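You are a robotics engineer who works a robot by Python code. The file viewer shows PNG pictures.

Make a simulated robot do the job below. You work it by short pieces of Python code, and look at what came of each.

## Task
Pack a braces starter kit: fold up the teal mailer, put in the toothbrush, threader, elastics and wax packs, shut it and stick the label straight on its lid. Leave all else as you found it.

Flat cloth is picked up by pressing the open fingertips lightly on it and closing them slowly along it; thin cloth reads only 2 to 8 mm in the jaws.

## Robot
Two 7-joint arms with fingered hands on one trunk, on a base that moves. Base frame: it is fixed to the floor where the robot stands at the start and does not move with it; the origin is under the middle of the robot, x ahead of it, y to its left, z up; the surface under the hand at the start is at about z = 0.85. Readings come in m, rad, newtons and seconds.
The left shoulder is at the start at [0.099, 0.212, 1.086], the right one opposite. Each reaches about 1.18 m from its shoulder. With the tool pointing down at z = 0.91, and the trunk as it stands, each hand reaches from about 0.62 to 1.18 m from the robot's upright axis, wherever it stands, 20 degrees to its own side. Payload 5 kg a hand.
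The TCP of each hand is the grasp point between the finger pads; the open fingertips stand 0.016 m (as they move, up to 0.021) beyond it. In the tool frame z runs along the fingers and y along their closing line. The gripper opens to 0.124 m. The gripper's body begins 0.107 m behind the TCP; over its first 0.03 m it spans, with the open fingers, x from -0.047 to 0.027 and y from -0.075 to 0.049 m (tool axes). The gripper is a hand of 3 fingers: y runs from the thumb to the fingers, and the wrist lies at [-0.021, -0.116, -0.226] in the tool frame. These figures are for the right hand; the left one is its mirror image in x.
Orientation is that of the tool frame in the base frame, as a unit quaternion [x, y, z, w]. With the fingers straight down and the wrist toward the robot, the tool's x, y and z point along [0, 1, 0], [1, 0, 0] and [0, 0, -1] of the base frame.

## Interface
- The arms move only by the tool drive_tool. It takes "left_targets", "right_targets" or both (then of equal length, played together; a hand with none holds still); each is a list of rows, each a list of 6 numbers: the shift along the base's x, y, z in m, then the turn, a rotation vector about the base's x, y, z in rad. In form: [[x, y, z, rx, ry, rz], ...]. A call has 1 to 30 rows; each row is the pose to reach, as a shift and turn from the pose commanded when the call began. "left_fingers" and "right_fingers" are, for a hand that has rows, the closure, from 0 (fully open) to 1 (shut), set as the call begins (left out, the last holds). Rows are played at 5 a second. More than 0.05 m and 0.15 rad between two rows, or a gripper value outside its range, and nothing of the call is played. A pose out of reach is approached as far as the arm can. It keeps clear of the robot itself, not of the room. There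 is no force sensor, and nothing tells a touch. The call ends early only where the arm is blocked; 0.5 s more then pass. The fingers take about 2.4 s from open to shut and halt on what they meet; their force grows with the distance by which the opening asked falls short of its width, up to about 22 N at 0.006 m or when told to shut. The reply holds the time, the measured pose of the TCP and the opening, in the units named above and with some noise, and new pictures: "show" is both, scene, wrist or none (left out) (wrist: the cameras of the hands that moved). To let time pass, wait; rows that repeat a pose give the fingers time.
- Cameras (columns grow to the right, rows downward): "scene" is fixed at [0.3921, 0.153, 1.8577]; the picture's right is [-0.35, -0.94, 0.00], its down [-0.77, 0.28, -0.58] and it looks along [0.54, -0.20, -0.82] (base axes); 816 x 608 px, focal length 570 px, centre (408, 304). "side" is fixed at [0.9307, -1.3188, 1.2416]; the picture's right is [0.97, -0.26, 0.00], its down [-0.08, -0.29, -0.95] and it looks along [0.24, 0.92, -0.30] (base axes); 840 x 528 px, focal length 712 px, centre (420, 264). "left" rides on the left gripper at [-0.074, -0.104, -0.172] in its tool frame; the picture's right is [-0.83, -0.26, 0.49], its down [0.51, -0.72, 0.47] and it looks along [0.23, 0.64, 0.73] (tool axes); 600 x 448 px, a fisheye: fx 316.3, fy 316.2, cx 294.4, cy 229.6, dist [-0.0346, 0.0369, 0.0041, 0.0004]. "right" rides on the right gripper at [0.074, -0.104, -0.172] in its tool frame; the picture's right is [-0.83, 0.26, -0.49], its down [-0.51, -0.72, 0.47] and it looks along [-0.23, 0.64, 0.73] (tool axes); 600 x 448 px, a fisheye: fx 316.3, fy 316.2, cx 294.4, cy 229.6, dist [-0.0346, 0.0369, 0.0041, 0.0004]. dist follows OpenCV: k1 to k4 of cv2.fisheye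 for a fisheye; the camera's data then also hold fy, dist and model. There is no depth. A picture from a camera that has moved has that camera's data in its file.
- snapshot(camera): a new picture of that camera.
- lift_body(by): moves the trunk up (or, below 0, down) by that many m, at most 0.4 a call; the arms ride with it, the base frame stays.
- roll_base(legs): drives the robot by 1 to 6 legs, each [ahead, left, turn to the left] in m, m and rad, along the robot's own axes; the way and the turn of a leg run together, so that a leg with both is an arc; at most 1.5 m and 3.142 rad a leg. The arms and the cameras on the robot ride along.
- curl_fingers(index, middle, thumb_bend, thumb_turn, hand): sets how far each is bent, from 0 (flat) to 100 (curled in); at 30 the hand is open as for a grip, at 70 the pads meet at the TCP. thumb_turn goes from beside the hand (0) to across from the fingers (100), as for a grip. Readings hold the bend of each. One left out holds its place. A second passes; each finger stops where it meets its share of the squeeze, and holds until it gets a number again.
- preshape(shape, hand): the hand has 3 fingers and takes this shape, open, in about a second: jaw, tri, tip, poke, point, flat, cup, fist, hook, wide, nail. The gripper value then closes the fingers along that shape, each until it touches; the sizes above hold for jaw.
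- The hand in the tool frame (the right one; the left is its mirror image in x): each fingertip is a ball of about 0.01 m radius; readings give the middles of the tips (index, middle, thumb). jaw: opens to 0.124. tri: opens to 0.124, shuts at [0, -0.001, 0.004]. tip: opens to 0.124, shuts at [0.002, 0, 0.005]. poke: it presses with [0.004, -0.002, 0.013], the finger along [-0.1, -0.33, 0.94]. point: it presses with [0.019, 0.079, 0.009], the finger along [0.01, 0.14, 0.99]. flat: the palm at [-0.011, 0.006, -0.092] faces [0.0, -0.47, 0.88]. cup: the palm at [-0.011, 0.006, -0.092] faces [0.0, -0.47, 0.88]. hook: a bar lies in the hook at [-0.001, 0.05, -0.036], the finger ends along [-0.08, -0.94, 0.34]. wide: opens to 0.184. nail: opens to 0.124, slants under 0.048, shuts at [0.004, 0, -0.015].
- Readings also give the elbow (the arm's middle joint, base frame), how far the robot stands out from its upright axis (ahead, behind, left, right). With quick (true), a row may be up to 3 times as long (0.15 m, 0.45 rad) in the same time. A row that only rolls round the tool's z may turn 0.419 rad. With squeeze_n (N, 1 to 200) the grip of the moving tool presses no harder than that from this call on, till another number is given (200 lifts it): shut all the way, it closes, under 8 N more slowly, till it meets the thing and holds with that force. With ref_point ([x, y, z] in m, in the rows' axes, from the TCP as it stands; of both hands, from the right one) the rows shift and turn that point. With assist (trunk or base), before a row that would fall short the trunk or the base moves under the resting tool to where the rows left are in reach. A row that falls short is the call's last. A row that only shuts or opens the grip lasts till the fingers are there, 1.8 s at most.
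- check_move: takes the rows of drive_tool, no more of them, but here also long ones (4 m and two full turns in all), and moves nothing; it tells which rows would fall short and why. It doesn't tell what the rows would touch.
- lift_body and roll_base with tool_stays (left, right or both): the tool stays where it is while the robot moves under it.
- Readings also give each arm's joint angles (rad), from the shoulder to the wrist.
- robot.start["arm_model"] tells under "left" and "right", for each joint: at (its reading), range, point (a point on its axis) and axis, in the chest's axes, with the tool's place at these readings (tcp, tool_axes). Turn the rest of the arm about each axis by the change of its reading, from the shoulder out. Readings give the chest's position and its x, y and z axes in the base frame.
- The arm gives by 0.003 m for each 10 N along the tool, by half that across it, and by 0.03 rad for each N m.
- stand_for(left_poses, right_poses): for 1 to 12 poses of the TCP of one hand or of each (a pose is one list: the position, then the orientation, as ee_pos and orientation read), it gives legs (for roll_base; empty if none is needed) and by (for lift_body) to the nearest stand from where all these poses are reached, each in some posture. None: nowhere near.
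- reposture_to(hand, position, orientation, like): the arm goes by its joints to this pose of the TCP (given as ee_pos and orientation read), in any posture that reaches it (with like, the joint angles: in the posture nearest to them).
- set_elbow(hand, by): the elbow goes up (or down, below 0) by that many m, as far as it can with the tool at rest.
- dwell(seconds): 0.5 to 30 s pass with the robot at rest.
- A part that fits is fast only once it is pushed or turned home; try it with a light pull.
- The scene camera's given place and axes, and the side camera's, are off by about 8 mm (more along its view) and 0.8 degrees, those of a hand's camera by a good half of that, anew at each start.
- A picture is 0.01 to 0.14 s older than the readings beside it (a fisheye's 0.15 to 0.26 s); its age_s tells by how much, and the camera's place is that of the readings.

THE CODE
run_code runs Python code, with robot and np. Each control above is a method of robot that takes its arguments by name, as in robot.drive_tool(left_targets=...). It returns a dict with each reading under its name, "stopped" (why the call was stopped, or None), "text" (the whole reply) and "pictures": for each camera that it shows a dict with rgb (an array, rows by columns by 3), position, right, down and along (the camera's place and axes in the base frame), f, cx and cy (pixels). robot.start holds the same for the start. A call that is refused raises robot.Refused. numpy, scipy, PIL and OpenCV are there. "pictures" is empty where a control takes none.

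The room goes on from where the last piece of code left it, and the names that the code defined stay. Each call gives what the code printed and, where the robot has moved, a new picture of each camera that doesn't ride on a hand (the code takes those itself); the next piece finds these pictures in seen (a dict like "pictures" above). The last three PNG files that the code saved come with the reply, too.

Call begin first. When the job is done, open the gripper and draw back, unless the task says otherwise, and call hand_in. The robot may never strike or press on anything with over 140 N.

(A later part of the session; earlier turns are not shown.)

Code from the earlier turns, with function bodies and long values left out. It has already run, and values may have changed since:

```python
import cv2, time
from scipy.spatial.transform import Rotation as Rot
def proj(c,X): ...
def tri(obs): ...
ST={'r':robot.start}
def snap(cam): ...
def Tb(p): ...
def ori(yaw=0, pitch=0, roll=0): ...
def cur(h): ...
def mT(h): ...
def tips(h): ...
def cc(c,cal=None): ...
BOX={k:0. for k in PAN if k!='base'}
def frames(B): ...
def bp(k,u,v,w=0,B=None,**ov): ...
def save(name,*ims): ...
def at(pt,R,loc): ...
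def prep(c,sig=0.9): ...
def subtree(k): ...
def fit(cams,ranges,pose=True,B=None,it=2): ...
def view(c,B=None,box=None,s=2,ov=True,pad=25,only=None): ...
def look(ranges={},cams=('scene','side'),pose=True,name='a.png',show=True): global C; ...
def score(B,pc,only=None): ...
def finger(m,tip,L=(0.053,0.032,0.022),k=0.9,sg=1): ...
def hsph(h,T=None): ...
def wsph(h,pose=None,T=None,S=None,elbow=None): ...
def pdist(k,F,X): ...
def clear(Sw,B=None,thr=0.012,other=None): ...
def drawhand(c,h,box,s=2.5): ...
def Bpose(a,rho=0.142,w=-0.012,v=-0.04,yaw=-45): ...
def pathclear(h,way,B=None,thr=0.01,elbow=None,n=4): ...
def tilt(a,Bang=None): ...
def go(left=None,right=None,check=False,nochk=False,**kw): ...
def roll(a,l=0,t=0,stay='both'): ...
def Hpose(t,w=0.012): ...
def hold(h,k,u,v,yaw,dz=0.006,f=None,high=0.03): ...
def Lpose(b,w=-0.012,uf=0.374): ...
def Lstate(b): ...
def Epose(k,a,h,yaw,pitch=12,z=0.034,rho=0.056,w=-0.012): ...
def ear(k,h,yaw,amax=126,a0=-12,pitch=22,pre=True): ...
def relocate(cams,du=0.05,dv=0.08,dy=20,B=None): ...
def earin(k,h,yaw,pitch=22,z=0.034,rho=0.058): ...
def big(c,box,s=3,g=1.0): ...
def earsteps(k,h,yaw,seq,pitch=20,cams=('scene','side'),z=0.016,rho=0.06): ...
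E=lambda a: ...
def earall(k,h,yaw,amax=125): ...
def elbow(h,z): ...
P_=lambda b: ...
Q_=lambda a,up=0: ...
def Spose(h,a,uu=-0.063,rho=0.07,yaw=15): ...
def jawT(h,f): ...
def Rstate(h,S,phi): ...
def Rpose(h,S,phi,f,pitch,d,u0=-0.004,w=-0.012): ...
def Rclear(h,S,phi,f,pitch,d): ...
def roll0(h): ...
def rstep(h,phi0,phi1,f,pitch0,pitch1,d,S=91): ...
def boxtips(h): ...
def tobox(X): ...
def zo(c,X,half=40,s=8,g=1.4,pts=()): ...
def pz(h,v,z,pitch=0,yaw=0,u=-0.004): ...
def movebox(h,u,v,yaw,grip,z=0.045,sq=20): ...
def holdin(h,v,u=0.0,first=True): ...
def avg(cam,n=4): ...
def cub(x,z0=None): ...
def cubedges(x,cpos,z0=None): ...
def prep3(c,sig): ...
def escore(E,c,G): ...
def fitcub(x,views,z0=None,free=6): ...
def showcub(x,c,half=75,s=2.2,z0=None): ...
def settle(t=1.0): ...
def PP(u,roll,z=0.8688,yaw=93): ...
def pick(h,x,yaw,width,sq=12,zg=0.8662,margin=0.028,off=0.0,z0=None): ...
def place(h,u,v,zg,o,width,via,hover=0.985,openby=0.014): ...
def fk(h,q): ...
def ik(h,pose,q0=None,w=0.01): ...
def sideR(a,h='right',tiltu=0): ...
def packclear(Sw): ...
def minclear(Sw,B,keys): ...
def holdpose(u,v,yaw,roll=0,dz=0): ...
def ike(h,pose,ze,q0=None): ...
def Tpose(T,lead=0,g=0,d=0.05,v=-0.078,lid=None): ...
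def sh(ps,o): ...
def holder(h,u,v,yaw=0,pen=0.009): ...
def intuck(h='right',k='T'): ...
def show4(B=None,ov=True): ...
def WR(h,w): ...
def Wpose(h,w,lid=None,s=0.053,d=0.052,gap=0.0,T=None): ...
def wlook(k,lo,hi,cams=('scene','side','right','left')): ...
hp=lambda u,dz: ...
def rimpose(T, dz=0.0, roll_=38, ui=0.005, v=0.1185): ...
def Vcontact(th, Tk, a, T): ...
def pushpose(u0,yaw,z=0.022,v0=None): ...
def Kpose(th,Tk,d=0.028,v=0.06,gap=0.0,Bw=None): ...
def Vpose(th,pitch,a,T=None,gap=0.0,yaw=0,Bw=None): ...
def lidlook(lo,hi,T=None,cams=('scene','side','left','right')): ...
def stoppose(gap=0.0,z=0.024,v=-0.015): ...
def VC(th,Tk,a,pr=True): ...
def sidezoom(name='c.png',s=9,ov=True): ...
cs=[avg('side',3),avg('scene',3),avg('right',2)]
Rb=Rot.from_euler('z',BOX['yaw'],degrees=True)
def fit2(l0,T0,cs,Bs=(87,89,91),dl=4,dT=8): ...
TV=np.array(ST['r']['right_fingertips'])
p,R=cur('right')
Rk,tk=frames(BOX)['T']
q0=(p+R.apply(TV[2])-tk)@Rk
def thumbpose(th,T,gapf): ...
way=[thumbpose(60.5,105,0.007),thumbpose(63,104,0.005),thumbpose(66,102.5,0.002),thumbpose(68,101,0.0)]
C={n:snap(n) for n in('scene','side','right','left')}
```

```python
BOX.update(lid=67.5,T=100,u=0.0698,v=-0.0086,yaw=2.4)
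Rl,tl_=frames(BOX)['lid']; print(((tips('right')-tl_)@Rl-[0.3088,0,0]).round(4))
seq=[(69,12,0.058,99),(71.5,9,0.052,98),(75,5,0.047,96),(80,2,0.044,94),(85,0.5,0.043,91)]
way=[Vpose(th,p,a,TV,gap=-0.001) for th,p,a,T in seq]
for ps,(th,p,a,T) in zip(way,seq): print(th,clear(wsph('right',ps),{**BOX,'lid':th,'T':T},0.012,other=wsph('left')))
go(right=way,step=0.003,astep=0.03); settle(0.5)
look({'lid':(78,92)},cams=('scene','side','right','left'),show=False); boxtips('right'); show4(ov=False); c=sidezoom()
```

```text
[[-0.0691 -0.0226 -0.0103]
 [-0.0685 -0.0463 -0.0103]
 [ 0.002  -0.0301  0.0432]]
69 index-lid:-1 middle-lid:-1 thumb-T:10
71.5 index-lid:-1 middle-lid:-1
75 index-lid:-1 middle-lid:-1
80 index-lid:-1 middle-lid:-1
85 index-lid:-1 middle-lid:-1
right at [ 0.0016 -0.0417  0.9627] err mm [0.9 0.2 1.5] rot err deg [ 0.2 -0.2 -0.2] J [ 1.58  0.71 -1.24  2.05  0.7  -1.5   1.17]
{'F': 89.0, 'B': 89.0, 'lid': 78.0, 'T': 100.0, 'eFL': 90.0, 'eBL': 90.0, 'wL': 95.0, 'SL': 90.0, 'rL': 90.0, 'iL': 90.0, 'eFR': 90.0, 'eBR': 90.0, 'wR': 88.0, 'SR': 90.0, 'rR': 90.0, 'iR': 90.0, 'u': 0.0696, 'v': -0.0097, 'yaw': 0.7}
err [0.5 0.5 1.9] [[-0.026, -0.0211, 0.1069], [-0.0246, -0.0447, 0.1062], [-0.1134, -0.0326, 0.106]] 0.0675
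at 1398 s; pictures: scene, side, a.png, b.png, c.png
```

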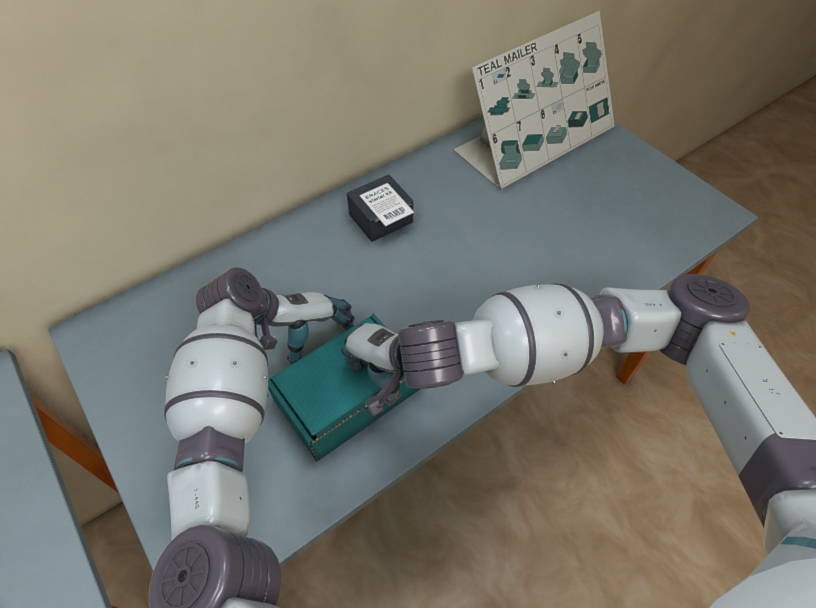

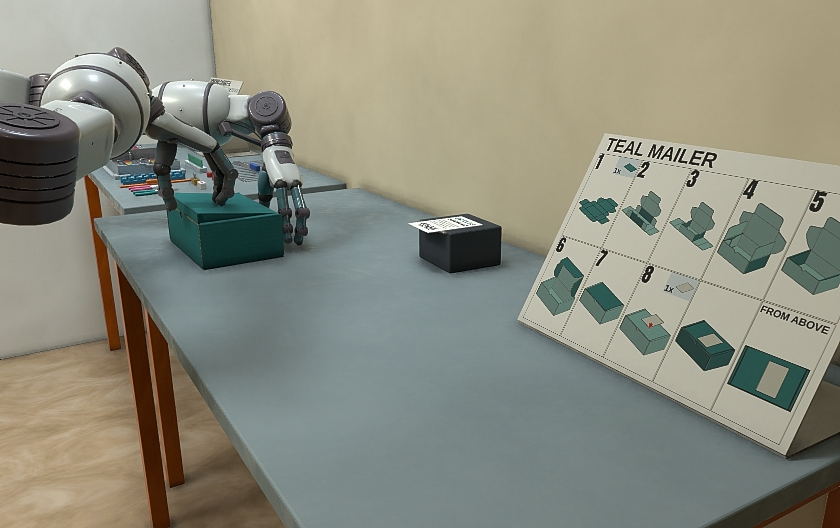

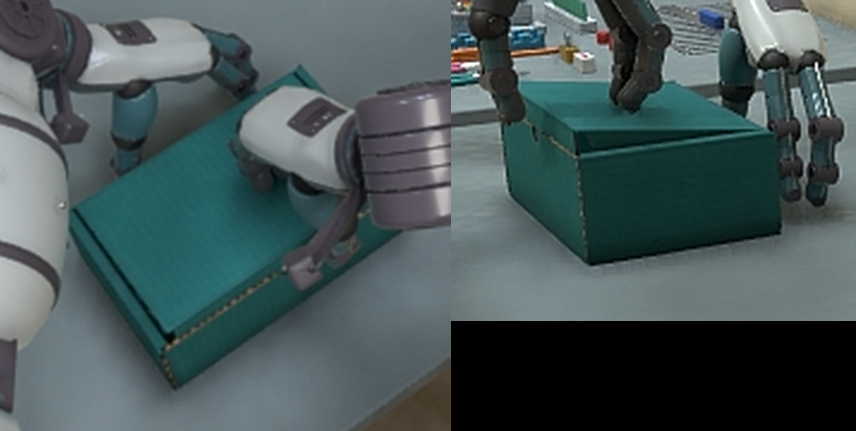

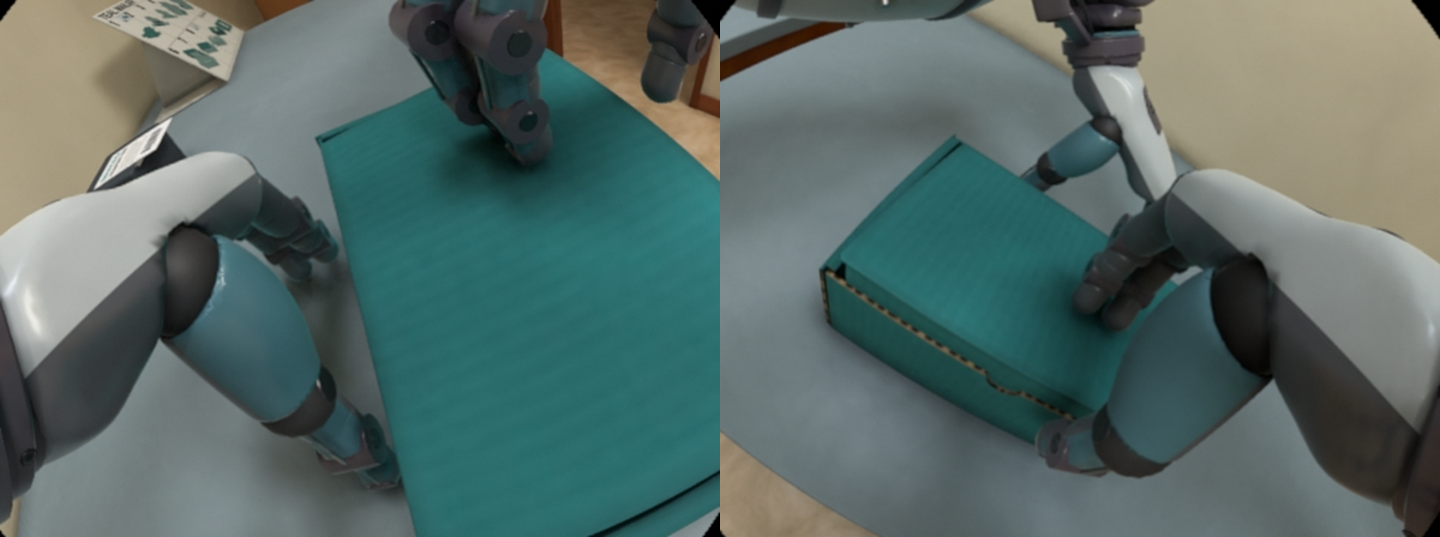

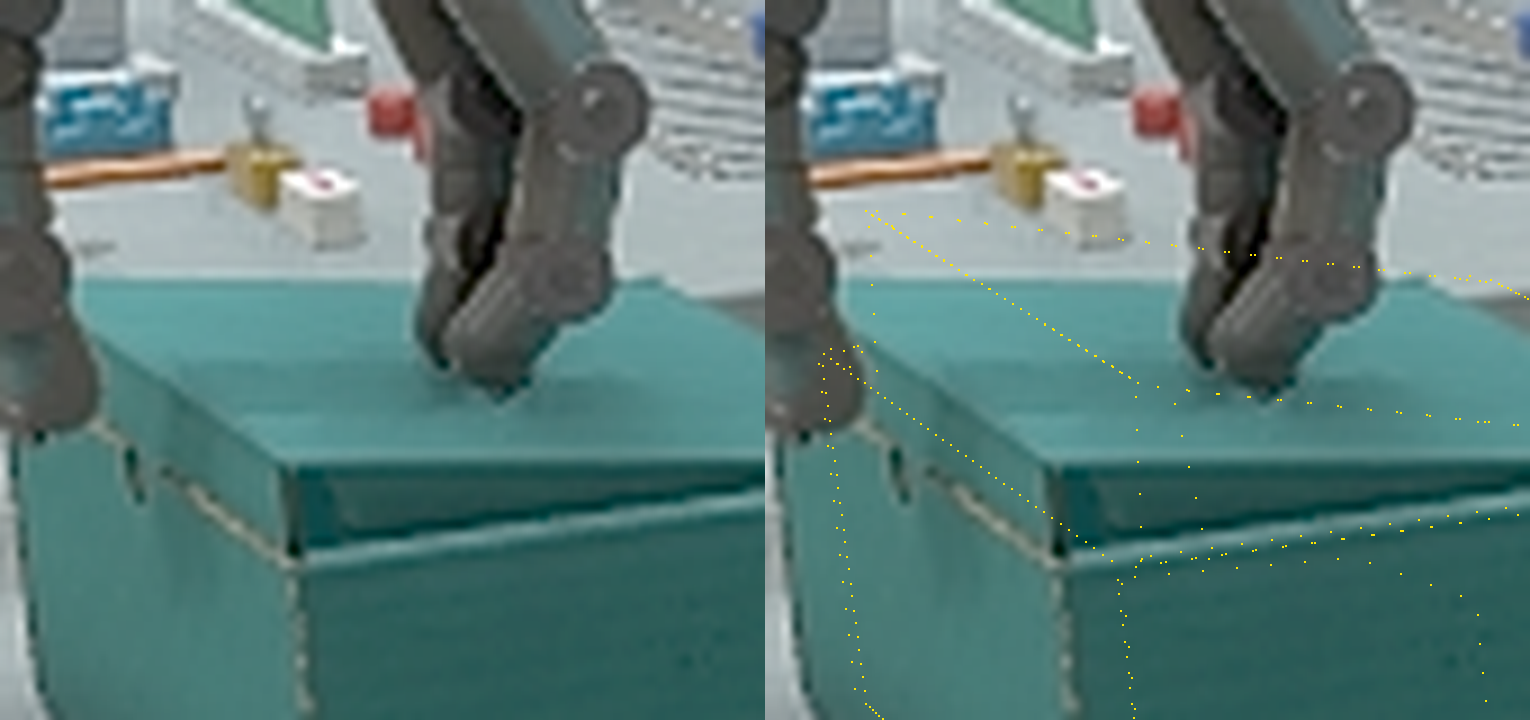

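```python
BOX.update(lid=83,T=92,B=90,u=0.058)
cs=[snap('scene'),snap('side')]; relocate(cs,0.012,0.01,4); look({'lid':(78,90)},cams=('scene','side','right'),show=False)
p,R=cur('right')
for dz in (0.005,0.009,0.013,0.016,0.019):
    go(right=(p+[0,0,-dz],R),step=0.002,quiet=True); settle(0.5); print(dz,end=' '); boxtips('right')
    if mT('right')[0][2]-cur('right')[0][2]>0.0045: break
BOX.update(lid=90,T=90)
look({'lid':(85,96)},cams=('scene','side','right','left'),show=False); show4(ov=False); c=sidezoom()
```

```text
{'F': 89.0, 'B': 90.0, 'lid': 83.0, 'T': 92.0, 'eFL': 90.0, 'eBL': 90.0, 'wL': 95.0, 'SL': 90.0, 'rL': 90.0, 'iL': 90.0, 'eFR': 90.0, 'eBR': 90.0, 'wR': 88.0, 'SR': 90.0, 'rR': 90.0, 'iR': 90.0, 'u': 0.0556, 'v': -0.0029, 'yaw': 0.8}
0.005 err [-0.3  0.1  1.1] [[-0.012, -0.0289, 0.101], [-0.0108, -0.0531, 0.1017], [-0.1004, -0.0397, 0.1002]] 0.0684
0.009 err [ 0.  -0.5  2.1] [[-0.0125, -0.0302, 0.0969], [-0.0117, -0.0526, 0.0983], [-0.1001, -0.0403, 0.0974]] 0.0679
0.013 err [-0.1  0.4  0.4] [[-0.0123, -0.0287, 0.092], [-0.0108, -0.0527, 0.092], [-0.1002, -0.0393, 0.0917]] 0.0684
0.016 err [ 0.4 -0.   3.2] [[-0.0116, -0.0289, 0.0922], [-0.0107, -0.053, 0.0917], [-0.0997, -0.0397, 0.0912]] 0.0684
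0.019 err [-0.5  0.1  5.7] [[-0.0124, -0.0288, 0.0921], [-0.0114, -0.0519, 0.0924], [-0.1006, -0.0395, 0.0903]] 0.0682
{'F': 89.0, 'B': 90.0, 'lid': 92.0, 'T': 90.0, 'eFL': 90.0, 'eBL': 90.0, 'wL': 95.0, 'SL': 90.0, 'rL': 90.0, 'iL': 90.0, 'eFR': 90.0, 'eBR': 90.0, 'wR': 88.0, 'SR': 90.0, 'rR': 90.0, 'iR': 90.0, 'u': 0.0577, 'v': -0.0026, 'yaw': 0.3}
at 1405 s; pictures: scene, side, a.png, b.png, c.png
```

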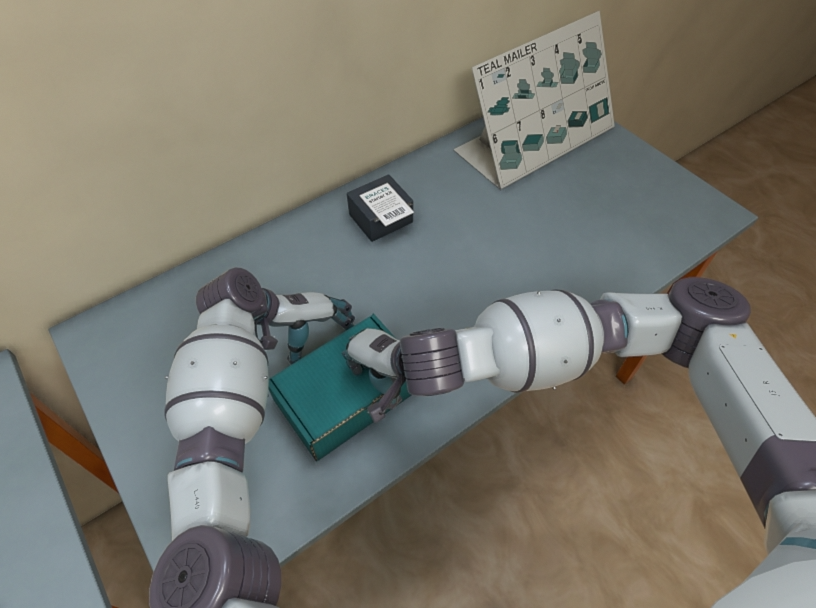

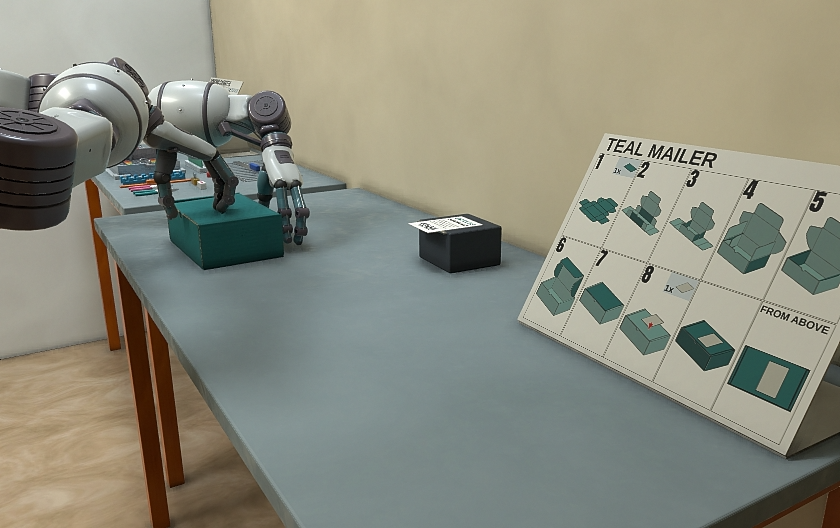

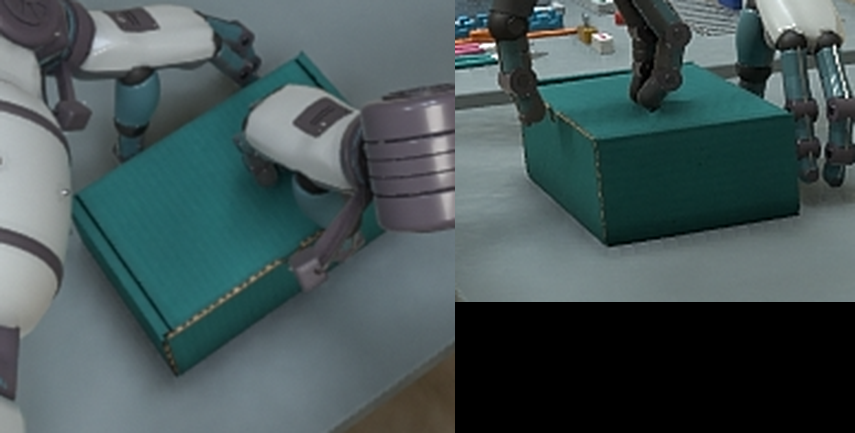

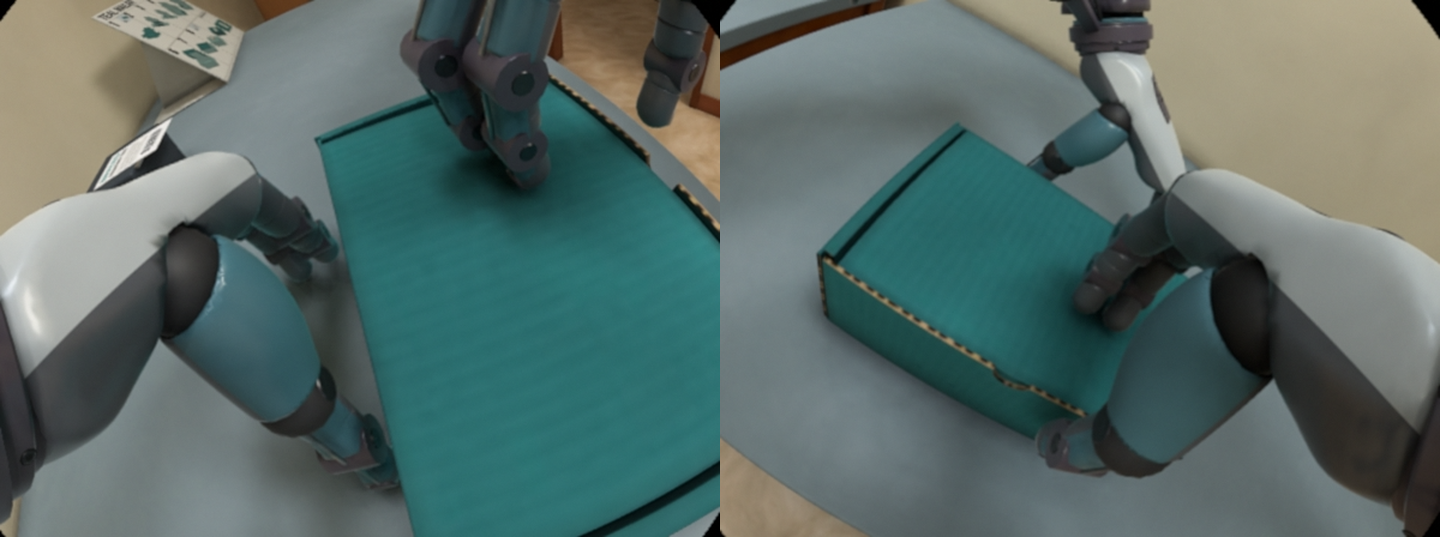

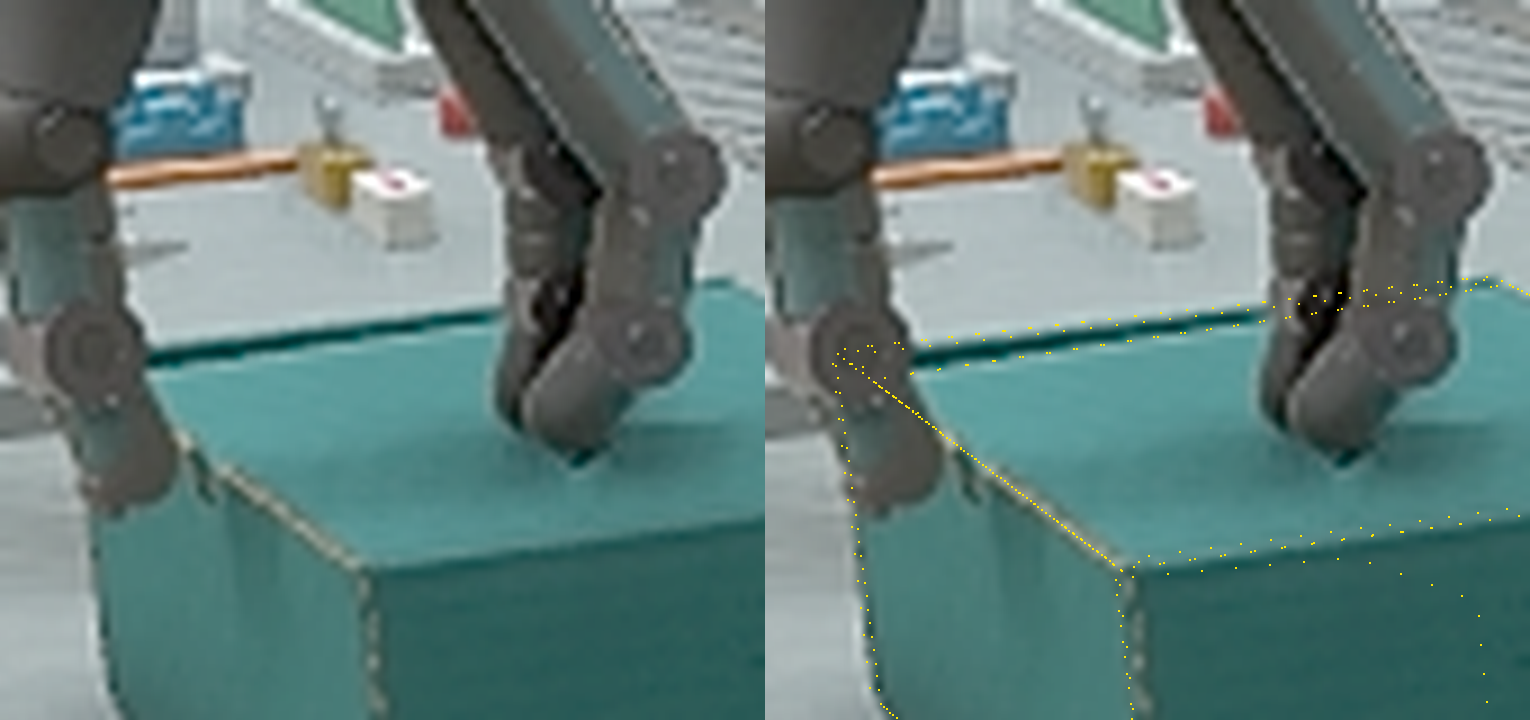

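```python
pl,Rl=cur('left')
go(left=[(pl+[0.02,0,0.01],Rl),(pl+[0.03,0.02,0.13],Rl),([0.16,0.25,1.06],Rl),([0.0,0.27,1.03],ori(-55,10,0))],step=0.02,quiet=True)
settle(25)
p,R=cur('right')
go(right=[(p+[0,0,0.012],R),(p+[0,0,0.03],R)],step=0.0015,quiet=True); settle(2)
look({'lid':(78,94)},cams=('scene','side','right','left'),show=False); boxtips('right'); show4(ov=False); c=sidezoom()
```

```text
{'F': 89.0, 'B': 90.0, 'lid': 92.0, 'T': 90.0, 'eFL': 90.0, 'eBL': 90.0, 'wL': 95.0, 'SL': 90.0, 'rL': 90.0, 'iL': 90.0, 'eFR': 90.0, 'eBR': 90.0, 'wR': 88.0, 'SR': 90.0, 'rR': 90.0, 'iR': 90.0, 'u': 0.0557, 'v': -0.0024, 'yaw': 0.7}
err [0.4 0.6 0.4] [[-0.0118, -0.029, 0.1154], [-0.0107, -0.0531, 0.1156], [-0.0998, -0.0398, 0.1158]] 0.0687
at 1443 s; pictures: scene, side, a.png, b.png, c.png
```

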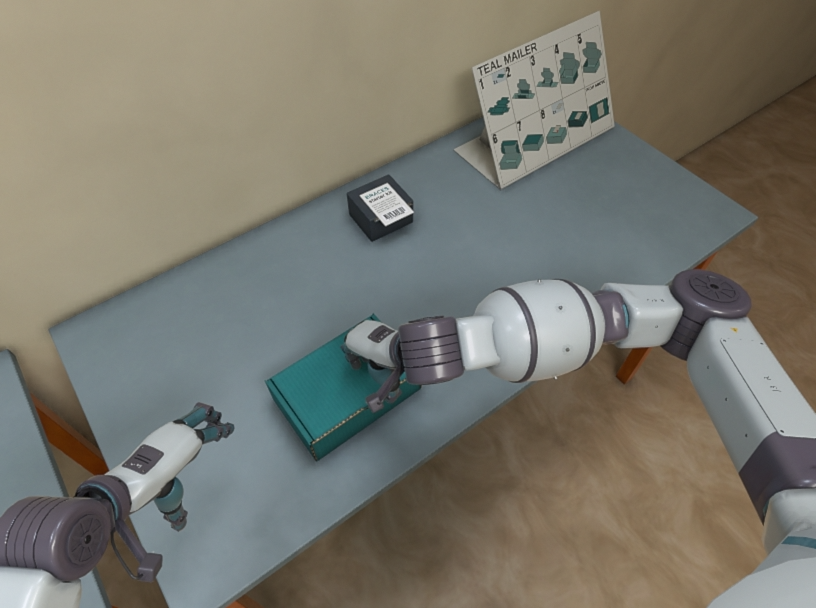

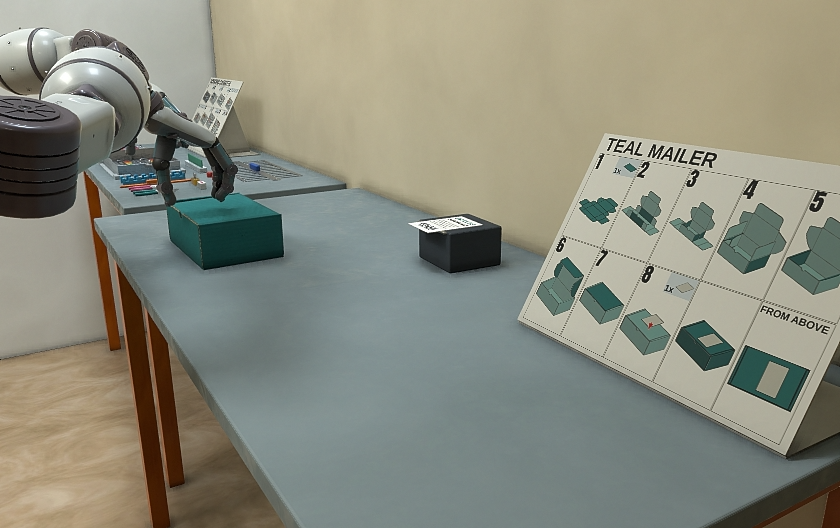

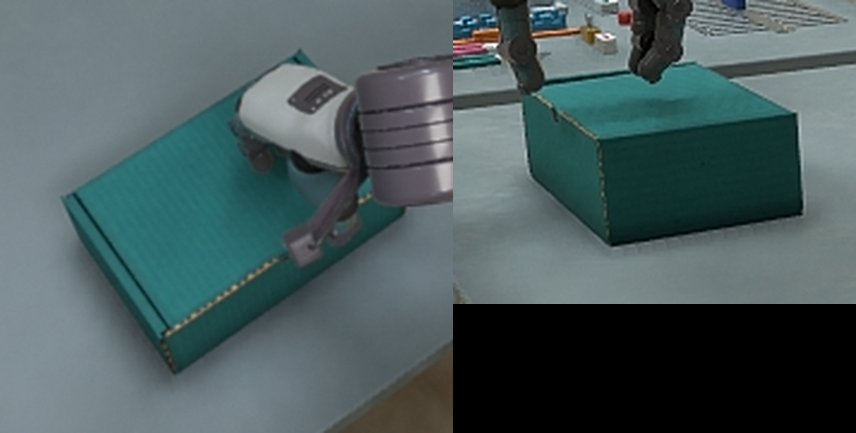

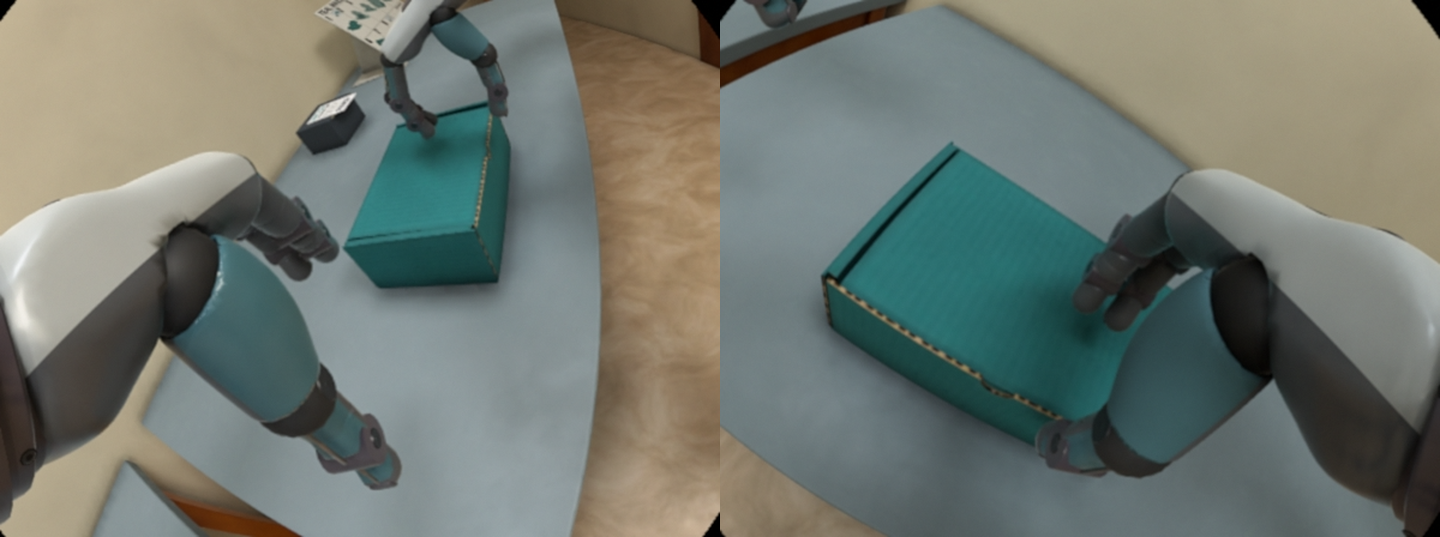

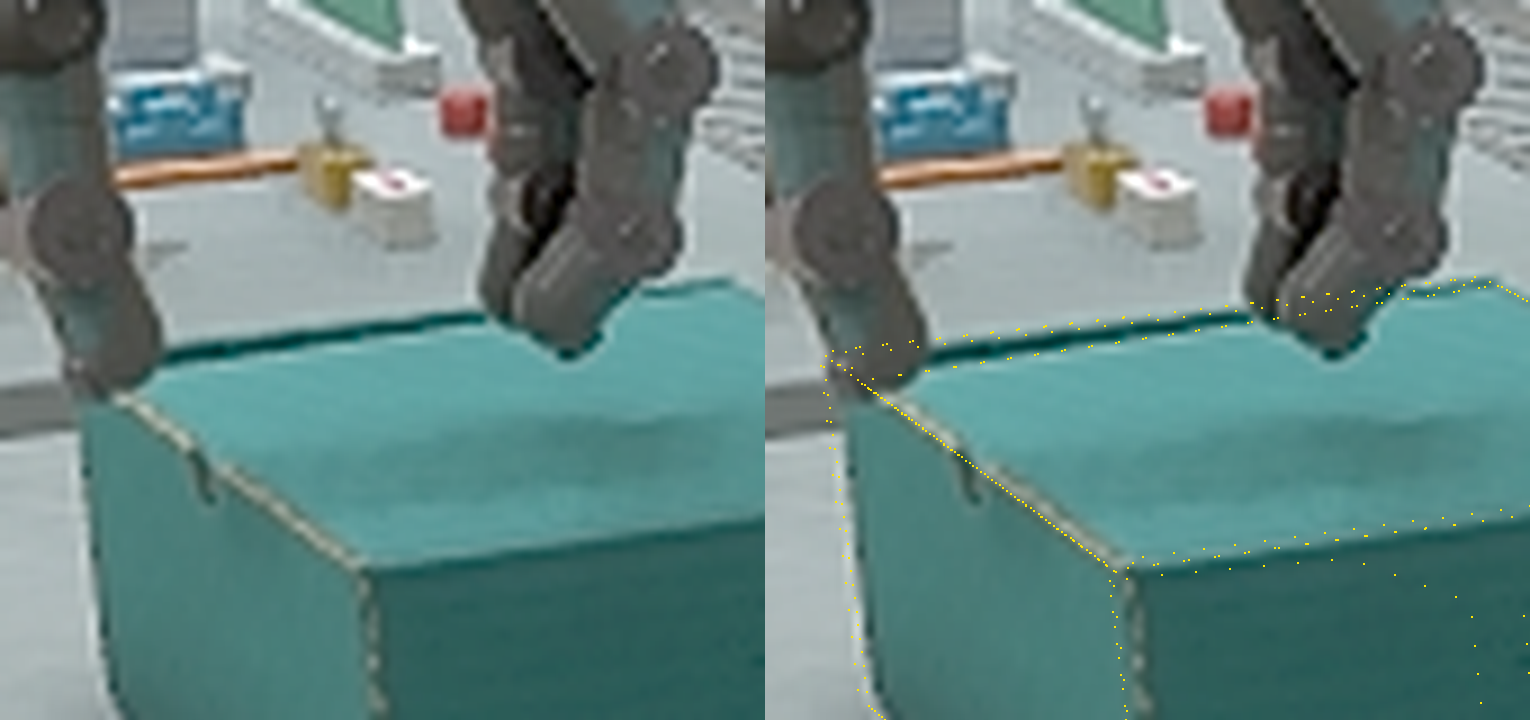

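```python
p,R=cur('right')
go(right=[(p+[0,0,0.05],R),([0.08,-0.25,1.05],ori(0,10,0)),([0.27,-0.42,1.03],ori(0,15,0))],rf=0.0); settle(0.8)
LV=[avg('right',3)]
go(right=([0.25,-0.44,0.98],ori(-5,40,0))); settle(0.8); LV.append(avg('right',3)); print(Tb(ST['r']['right_elbow']),clear(wsph('right'),thr=0.05))
LV+= [avg('scene',4),avg('side',4)]
X=np.array([0.375,-0.33,0.92])
save('a.png',zo(LV[0],X,110,3.5,1.3),zo(LV[1],X,110,3.5,1.3)); save('b.png',zo(LV[2],X,45,8,1.3),zo(LV[3],X,55,7,1.3))
```

```text
right at [ 0.2692 -0.4194  1.0303] err mm [-0.8  0.6  0.3] rot err deg [ 0.1  0.3 -0.2] J [ 1.68  0.89 -1.09  1.25  1.   -0.84  0.38]
right at [ 0.2476 -0.4397  0.9789] err mm [-2.4  0.3 -1.1] rot err deg [ 0.1  0.1 -0.1] J [ 1.26  0.96 -0.83  1.47  0.16 -0.5   1.04]
[-0.4133 -0.5561  1.0765] 
right crop origin (np.int64(77), np.int64(131)) scale 3.5
right crop origin (np.int64(45), np.int64(127)) scale 3.5
scene crop origin (np.int64(340), np.int64(160)) scale 8
side crop origin (np.int64(391), np.int64(173)) scale 7
at 1452 s; pictures: scene, side, a.png, b.png
```

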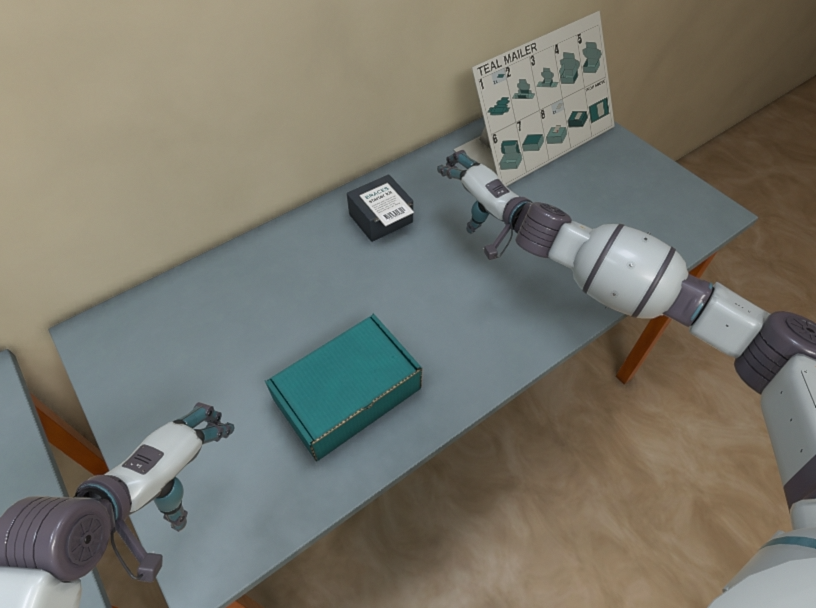

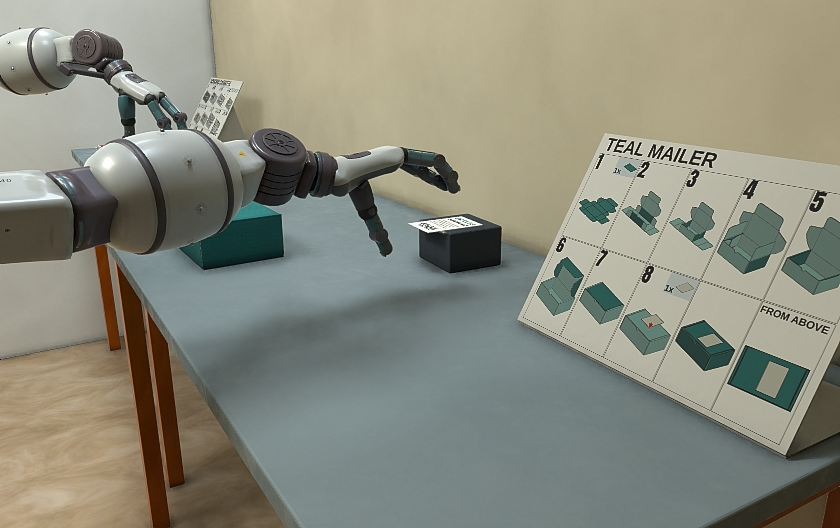

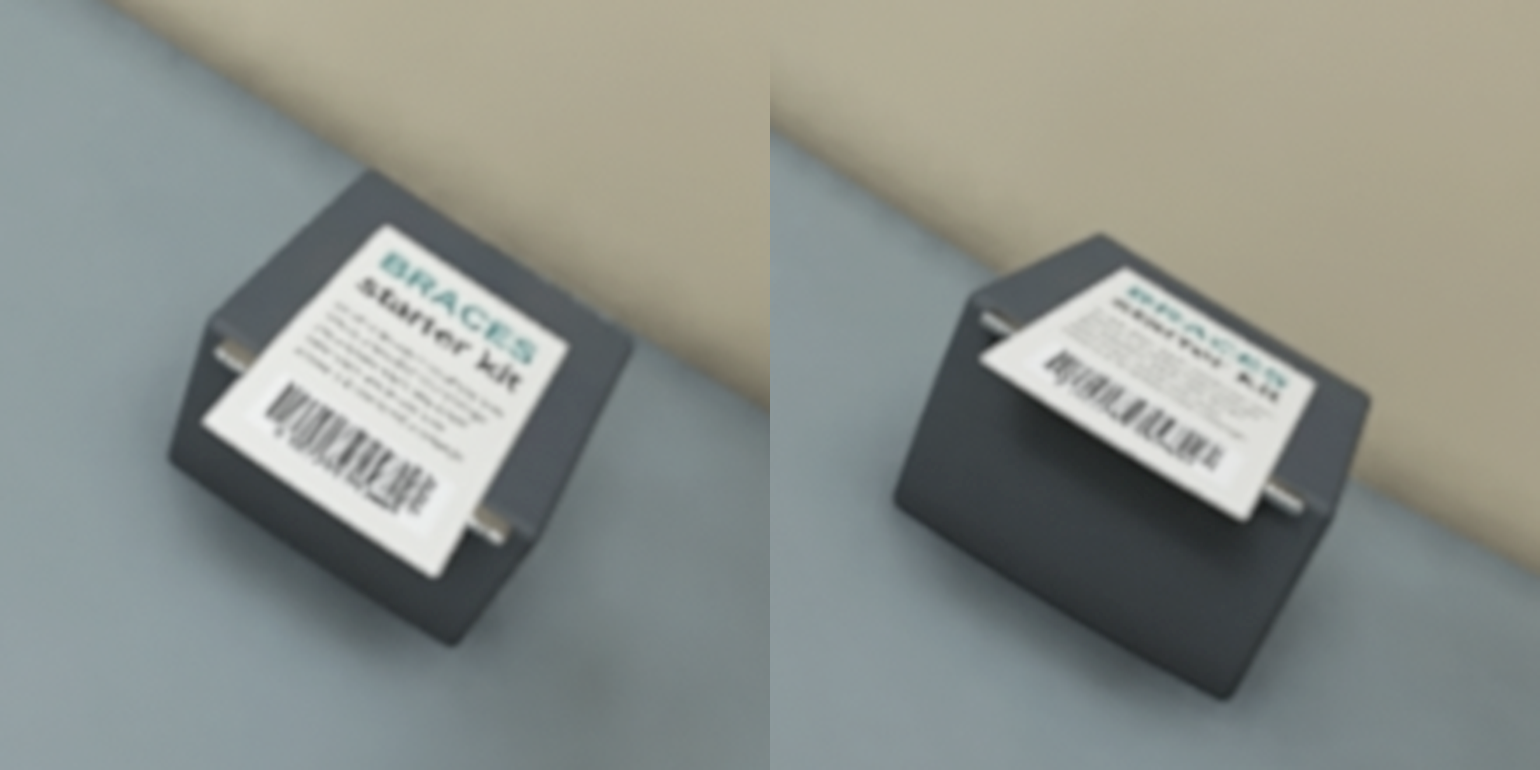

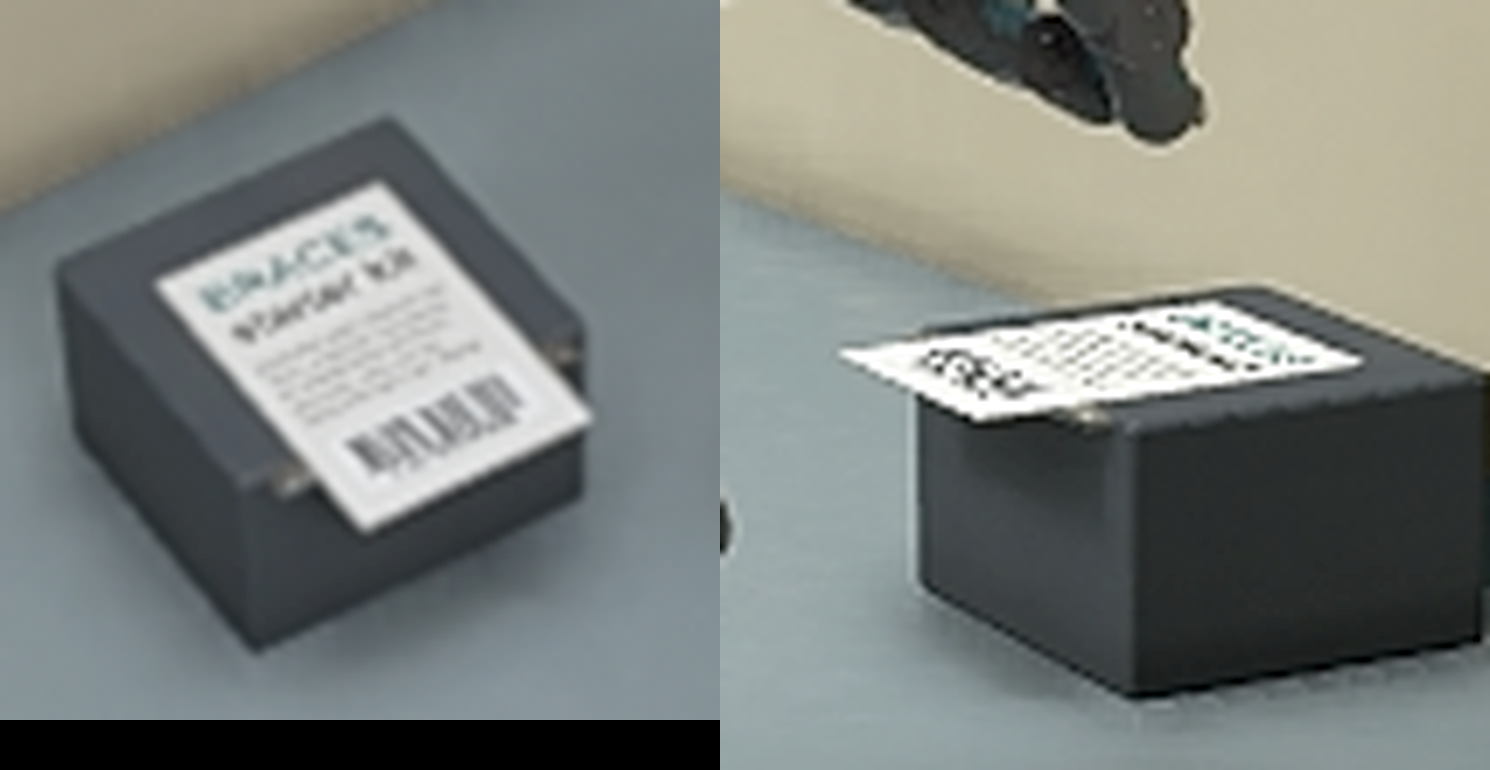

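```python
org=[(77,131,3.5),(45,127,3.5),(340,160,8),(391,173,7)]
def T3(pts): 
    return tri([(cc(LV[i]),org[i][0]+p[0]/org[i][2]-0.5,org[i][1]+p[1]/org[i][2]-0.5) for i,p in enumerate(pts) if p is not None])
LC={'FL':[(201,420),(209,356),(363,534),(118,352)],'FR':[(440,579),(480,522),(595,418),(252,420)],'BR':[(571,345),(547,377),(379,179),(646,361)],'BL':[(386,223),(354,267),(154,279),(497,303)],
'tFL':[(210,322),(202,297),(240,480),(195,335)],'tFR':[(535,545),(567,515),(587,325),(412,430)],'tBR':[(634,340),(602,395),(388,114),(763,375)],'bFL':[(168,458),(123,500),(256,657),(200,585)],'bFR':[(455,648),(458,700),(585,497),(415,697)],'barL':[(217,352),(210,317),(280,490),None],'barR':[(503,541),(533,509),(575,352),(370,417)]}
LP={}
for k,v in LC.items():
    LP[k],res=T3(v); print(k,LP[k].round(4),[r.tolist() for r in res])
print(np.linalg.norm(LP['FL']-LP['FR']),np.linalg.norm(LP['BL']-LP['BR']),np.linalg.norm(LP['FL']-LP['BL']),np.linalg.norm(LP['FR']-LP['BR']))
d=LP['BL']+LP['BR']-LP['FL']-LP['FR']; print('yaw',np.degrees(np.arctan2(d[1],d[0]))); d=LP['FL']+LP['BL']-LP['FR']-LP['BR']; print(np.degrees(np.arctan2(-d[0],d[1])))
H=cv2.getPerspectiveTransform(np.float32([(515,393),(902,543),(783,792),(404,620)]),np.float32([(0.078,0.1215),(0.078,-0.1215),(-0.078,-0.1215),(-0.078,0.1215)]))
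Lq=cv2.perspectiveTransform(np.float32([[(658,486),(778,535),(693,711),(572,660)]]),H)[0]; print(Lq,Lq.mean(0))
```

```text
FL [ 0.3183 -0.29    0.9273] [[-2.6, 0.5], [-0.4, -0.9], [0.4, -1.0], [0.6, 0.6]]
FR [ 0.3123 -0.3671  0.9282] [[-2.8, 0.9], [0.0, -1.4], [0.6, -0.3], [1.0, 0.0]]
BR [ 0.427  -0.3737  0.9293] [[-1.7, -0.5], [0.5, -0.1], [0.5, -0.1], [0.5, -0.0]]
BL [ 0.4334 -0.2976  0.9278] [[-1.5, -0.3], [0.5, -0.9], [0.5, 0.1], [0.6, 0.3]]
tFL [ 0.3536 -0.2734  0.925 ] [[-1.9, -0.1], [0.3, -1.4], [0.7, 0.5], [1.3, 0.0]]
tFR [ 0.3443 -0.389   0.9257] [[-1.2, -0.6], [-0.4, -0.9], [0.8, -0.1], [0.5, 0.2]]
tBR [ 0.45   -0.3942  0.9267] [[-1.7, 0.1], [-0.1, -1.2], [0.8, -0.1], [0.8, 0.1]]
bFL [ 0.3536 -0.2728  0.8544] [[-1.9, 0.6], [-0.2, -0.4], [0.3, -0.7], [0.6, 0.3]]
bFR [ 0.3456 -0.3887  0.8553] [[-2.1, 0.2], [0.2, -0.7], [0.5, -0.7], [0.2, 0.5]]
barL [ 0.3481 -0.2808  0.9225] [[-1.2, -0.2], [1.3, 0.5], [-0.1, -0.0]]
barR [ 0.3377 -0.3795  0.9268] [[-1.8, -0.0], [0.1, -2.0], [0.7, -0.4], [0.3, 0.8]]
0.07735882641003984 0.07632537011626889 0.11529300786632803 0.11495924123861419
yaw -3.5447655326455982
-4.619862029903336
[[ 0.057   0.0169]
 [ 0.0562 -0.0581]
 [-0.0569 -0.0579]
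 [-0.0584  0.0178]] [-0.0005 -0.0203]
at 1452 s; pictures: none, as the robot has not moved
```

```python
LY=-3.9; LZ=0.9245; LF=(LP['FL']+LP['FR'])/2; LF[2]=LZ
Rlab=Rot.from_euler('z',LY,degrees=True)
def pinchpose(inset=0.016,pitch=60,dz=0.0): return at(LF+Rlab.apply([inset,0,dz]),ori(LY,pitch,0),[0,0,0.004])
pl=(bp('base',-0.043,-0.02,0.125),ori(BOX['yaw'],66,0))
for nm,ps in (('pick',pinchpose()),('place',pl)):
  for q0 in ([1.3,1.0,-0.9,1.5,0.1,-0.4,1.0],[1.3,1.0,-0.9,1.5,-1.5,0.6,2.6],[0.2,1.9,0.1,1.6,1.5,0.6,0.0]):
    for ze in (1.1,1.25):
        q,e=ike('right',ps,ze,q0); P=fk('right',q)[2]
        print(nm,q.round(2),round(e,4),'elbow',P[3].round(2),'wrist',P[5].round(3),clear(wsph('right',ps,T=jawT('right',1.0),elbow=P[3]),thr=0.03))
pre=pinchpose(-0.06,60,0.02)
go(right=[pre,pinchpose(),pinchpose(-0.02,60,0.09),(pl[0]+[0,0,0.06],pl[1]),pl],check=True)
```

```text
pick [ 1.56  0.76 -1.51  1.21 -0.91 -0.71  2.32] 0.0 elbow [-0.31 -0.49  1.1 ] wrist [ 0.074 -0.333  0.939] 
pick [ 2.05  0.57 -2.51  1.21 -0.55 -1.02  2.78] 0.0 elbow [-0.23 -0.42  1.25] wrist [ 0.074 -0.333  0.939] 
pick [ 1.56  0.76 -1.51  1.21 -0.91 -0.71  2.32] 0.0 elbow [-0.31 -0.49  1.1 ] wrist [ 0.074 -0.333  0.939] 
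pick [ 2.05  0.57 -2.51  1.21 -0.55 -1.02  2.78] 0.0 elbow [-0.23 -0.42  1.25] wrist [ 0.074 -0.333  0.939] 
pick [-1.13  2.53  0.74  1.2   2.54  0.99 -0.42] 0.0012 elbow [-0.24 -0.44  1.23] wrist [ 0.074 -0.333  0.939] 
pick [-1.11  2.55  0.68  1.21  2.57  1.01 -0.39] 0.0008 elbow [-0.23 -0.43  1.24] wrist [ 0.074 -0.333  0.939] 
place [ 1.61  0.71 -1.84  2.11 -0.8  -1.57  1.85] 0.0 elbow [-0.29 -0.47  1.1 ] wrist [-0.24  -0.047  0.963] thumb-F:13 thumb-lid:18 thumb-T:19
place [ 2.04  0.49 -2.37  2.11 -0.52 -1.85  2.21] 0.0 elbow [-0.21 -0.38  1.25] wrist [-0.24  -0.047  0.963] thumb-F:13 thumb-lid:18 thumb-T:19
place [ 1.61  0.71 -1.84  2.11 -0.8  -1.57  1.85] 0.0 elbow [-0.29 -0.47  1.1 ] wrist [-0.24  -0.047  0.963] thumb-F:13 thumb-lid:18 thumb-T:19
place [ 2.04  0.49 -2.37  2.11 -0.52 -1.85  2.21] 0.0 elbow [-0.21 -0.38  1.25] wrist [-0.24  -0.047  0.963] thumb-F:13 thumb-lid:18 thumb-T:19
place [-1.13  2.55  0.85  2.15  2.56  1.71 -1.  ] 0.0801 elbow [-0.23 -0.43  1.24] wrist [-0.239 -0.068  0.978] thumb-F:13 thumb-lid:18 thumb-T:19
place [-1.13  2.55  0.85  2.15  2.56  1.71 -1.  ] 0.0801 elbow [-0.23 -0.43  1.24] wrist [-0.238 -0.068  0.978] thumb-F:13 thumb-lid:18 thumb-T:19
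every row is in reach
right fingertips at the last pose, as now bent (base frame): [[0.88, 0.093, 1.039], [0.889, 0.071, 1.041], [0.825, 0.068, 0.911]]
at 1454 s; pictures: scene, side
```

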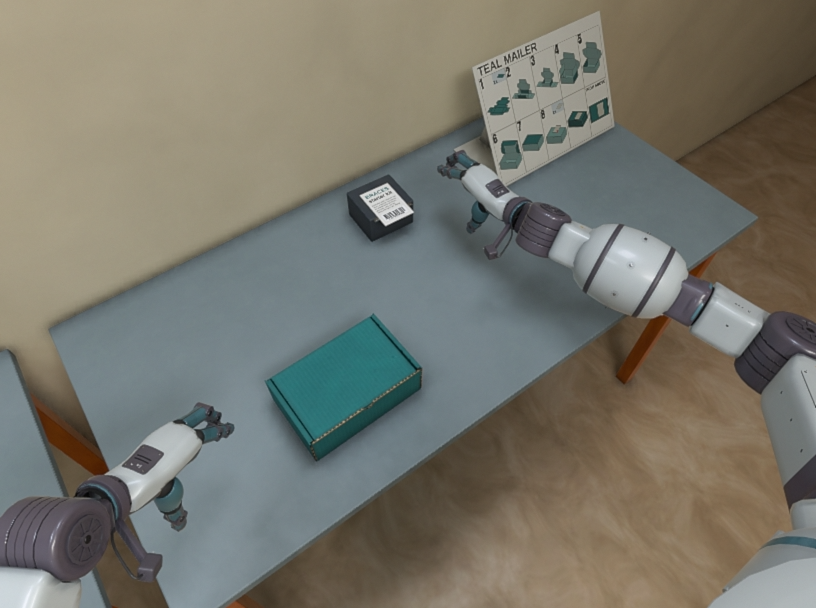

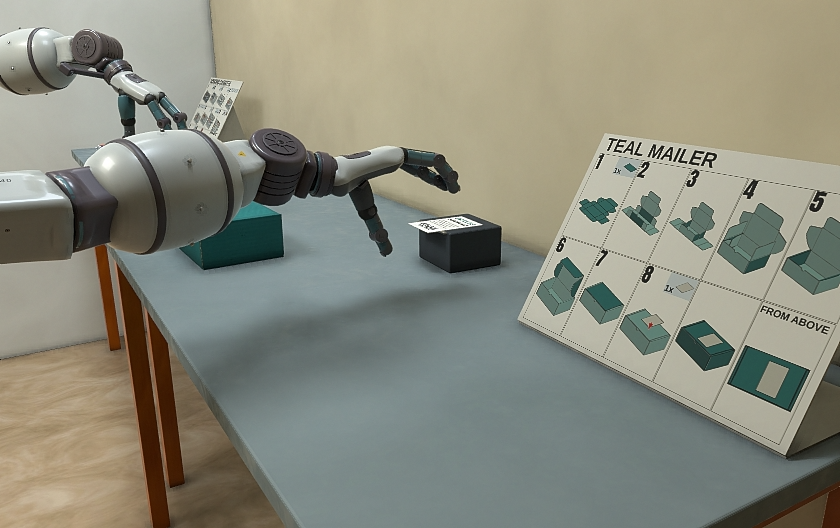

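```python
go(right=([0.22,-0.42,1.0],ori(-4,45,0)),rf=0.72); settle(1.2)
go(right=pinchpose(-0.06,58,0.05),astep=0.06); print(Tb(ST['r']['right_elbow']))
if Tb(ST['r']['right_elbow'])[2]<1.12: elbow('right',1.14)
go(right=pinchpose(-0.04,60,0.0),step=0.012); settle(0.6); print(Tb(ST['r']['right_elbow']),clear(wsph('right'),thr=0.05))
LV2=[avg('right',3),avg('scene',3),avg('side',3)]
T_=tips('right'); print(T_)
pts=[(LP[k],(255,0,0)) for k in('FL','FR','BR','BL')]+[(t,(255,255,0)) for t in T_]
save('a.png',zo(LV2[0],LF,110,3.5,1.3,pts),zo(LV2[2],LF,55,7,1.3,pts))
```

```text
right at [ 0.2196 -0.4201  1.0004] err mm [-0.4 -0.1  0.4] rot err deg [0.  0.1 0. ] J [ 1.14  0.99 -0.73  1.61 -0.   -0.51  1.16]
right at [ 0.2514 -0.3249  0.976 ] err mm [-0.7 -0.6 -0.6] rot err deg [-0.2  0.3 -0.2] J [ 0.97  0.67 -0.49  1.55 -0.57 -0.44  1.32]
[-0.4232 -0.4611  0.9444]
right elbow [-0.3622 -0.5459  1.1322] [1.576, 0.944, -1.508, 1.552, -0.7, -0.785, 2.089]
right at [ 0.2713 -0.3251  0.9241] err mm [-0.7  0.5 -2.4] rot err deg [-0.  -0.1 -0. ] J [ 1.5   0.86 -1.49  1.41 -0.87 -0.79  2.24]
[-0.3491 -0.5214  1.0994] wrist-TABLE:30 thumb-TABLE:32
[[ 0.2889 -0.3182  0.9448]
 [ 0.2876 -0.3426  0.9448]
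 [ 0.2613 -0.3238  0.8976]]
right crop origin (np.int64(175), np.int64(185)) scale 3.5
side crop origin (np.int64(362), np.int64(175)) scale 7
at 1464 s; pictures: scene, side, a.png
```

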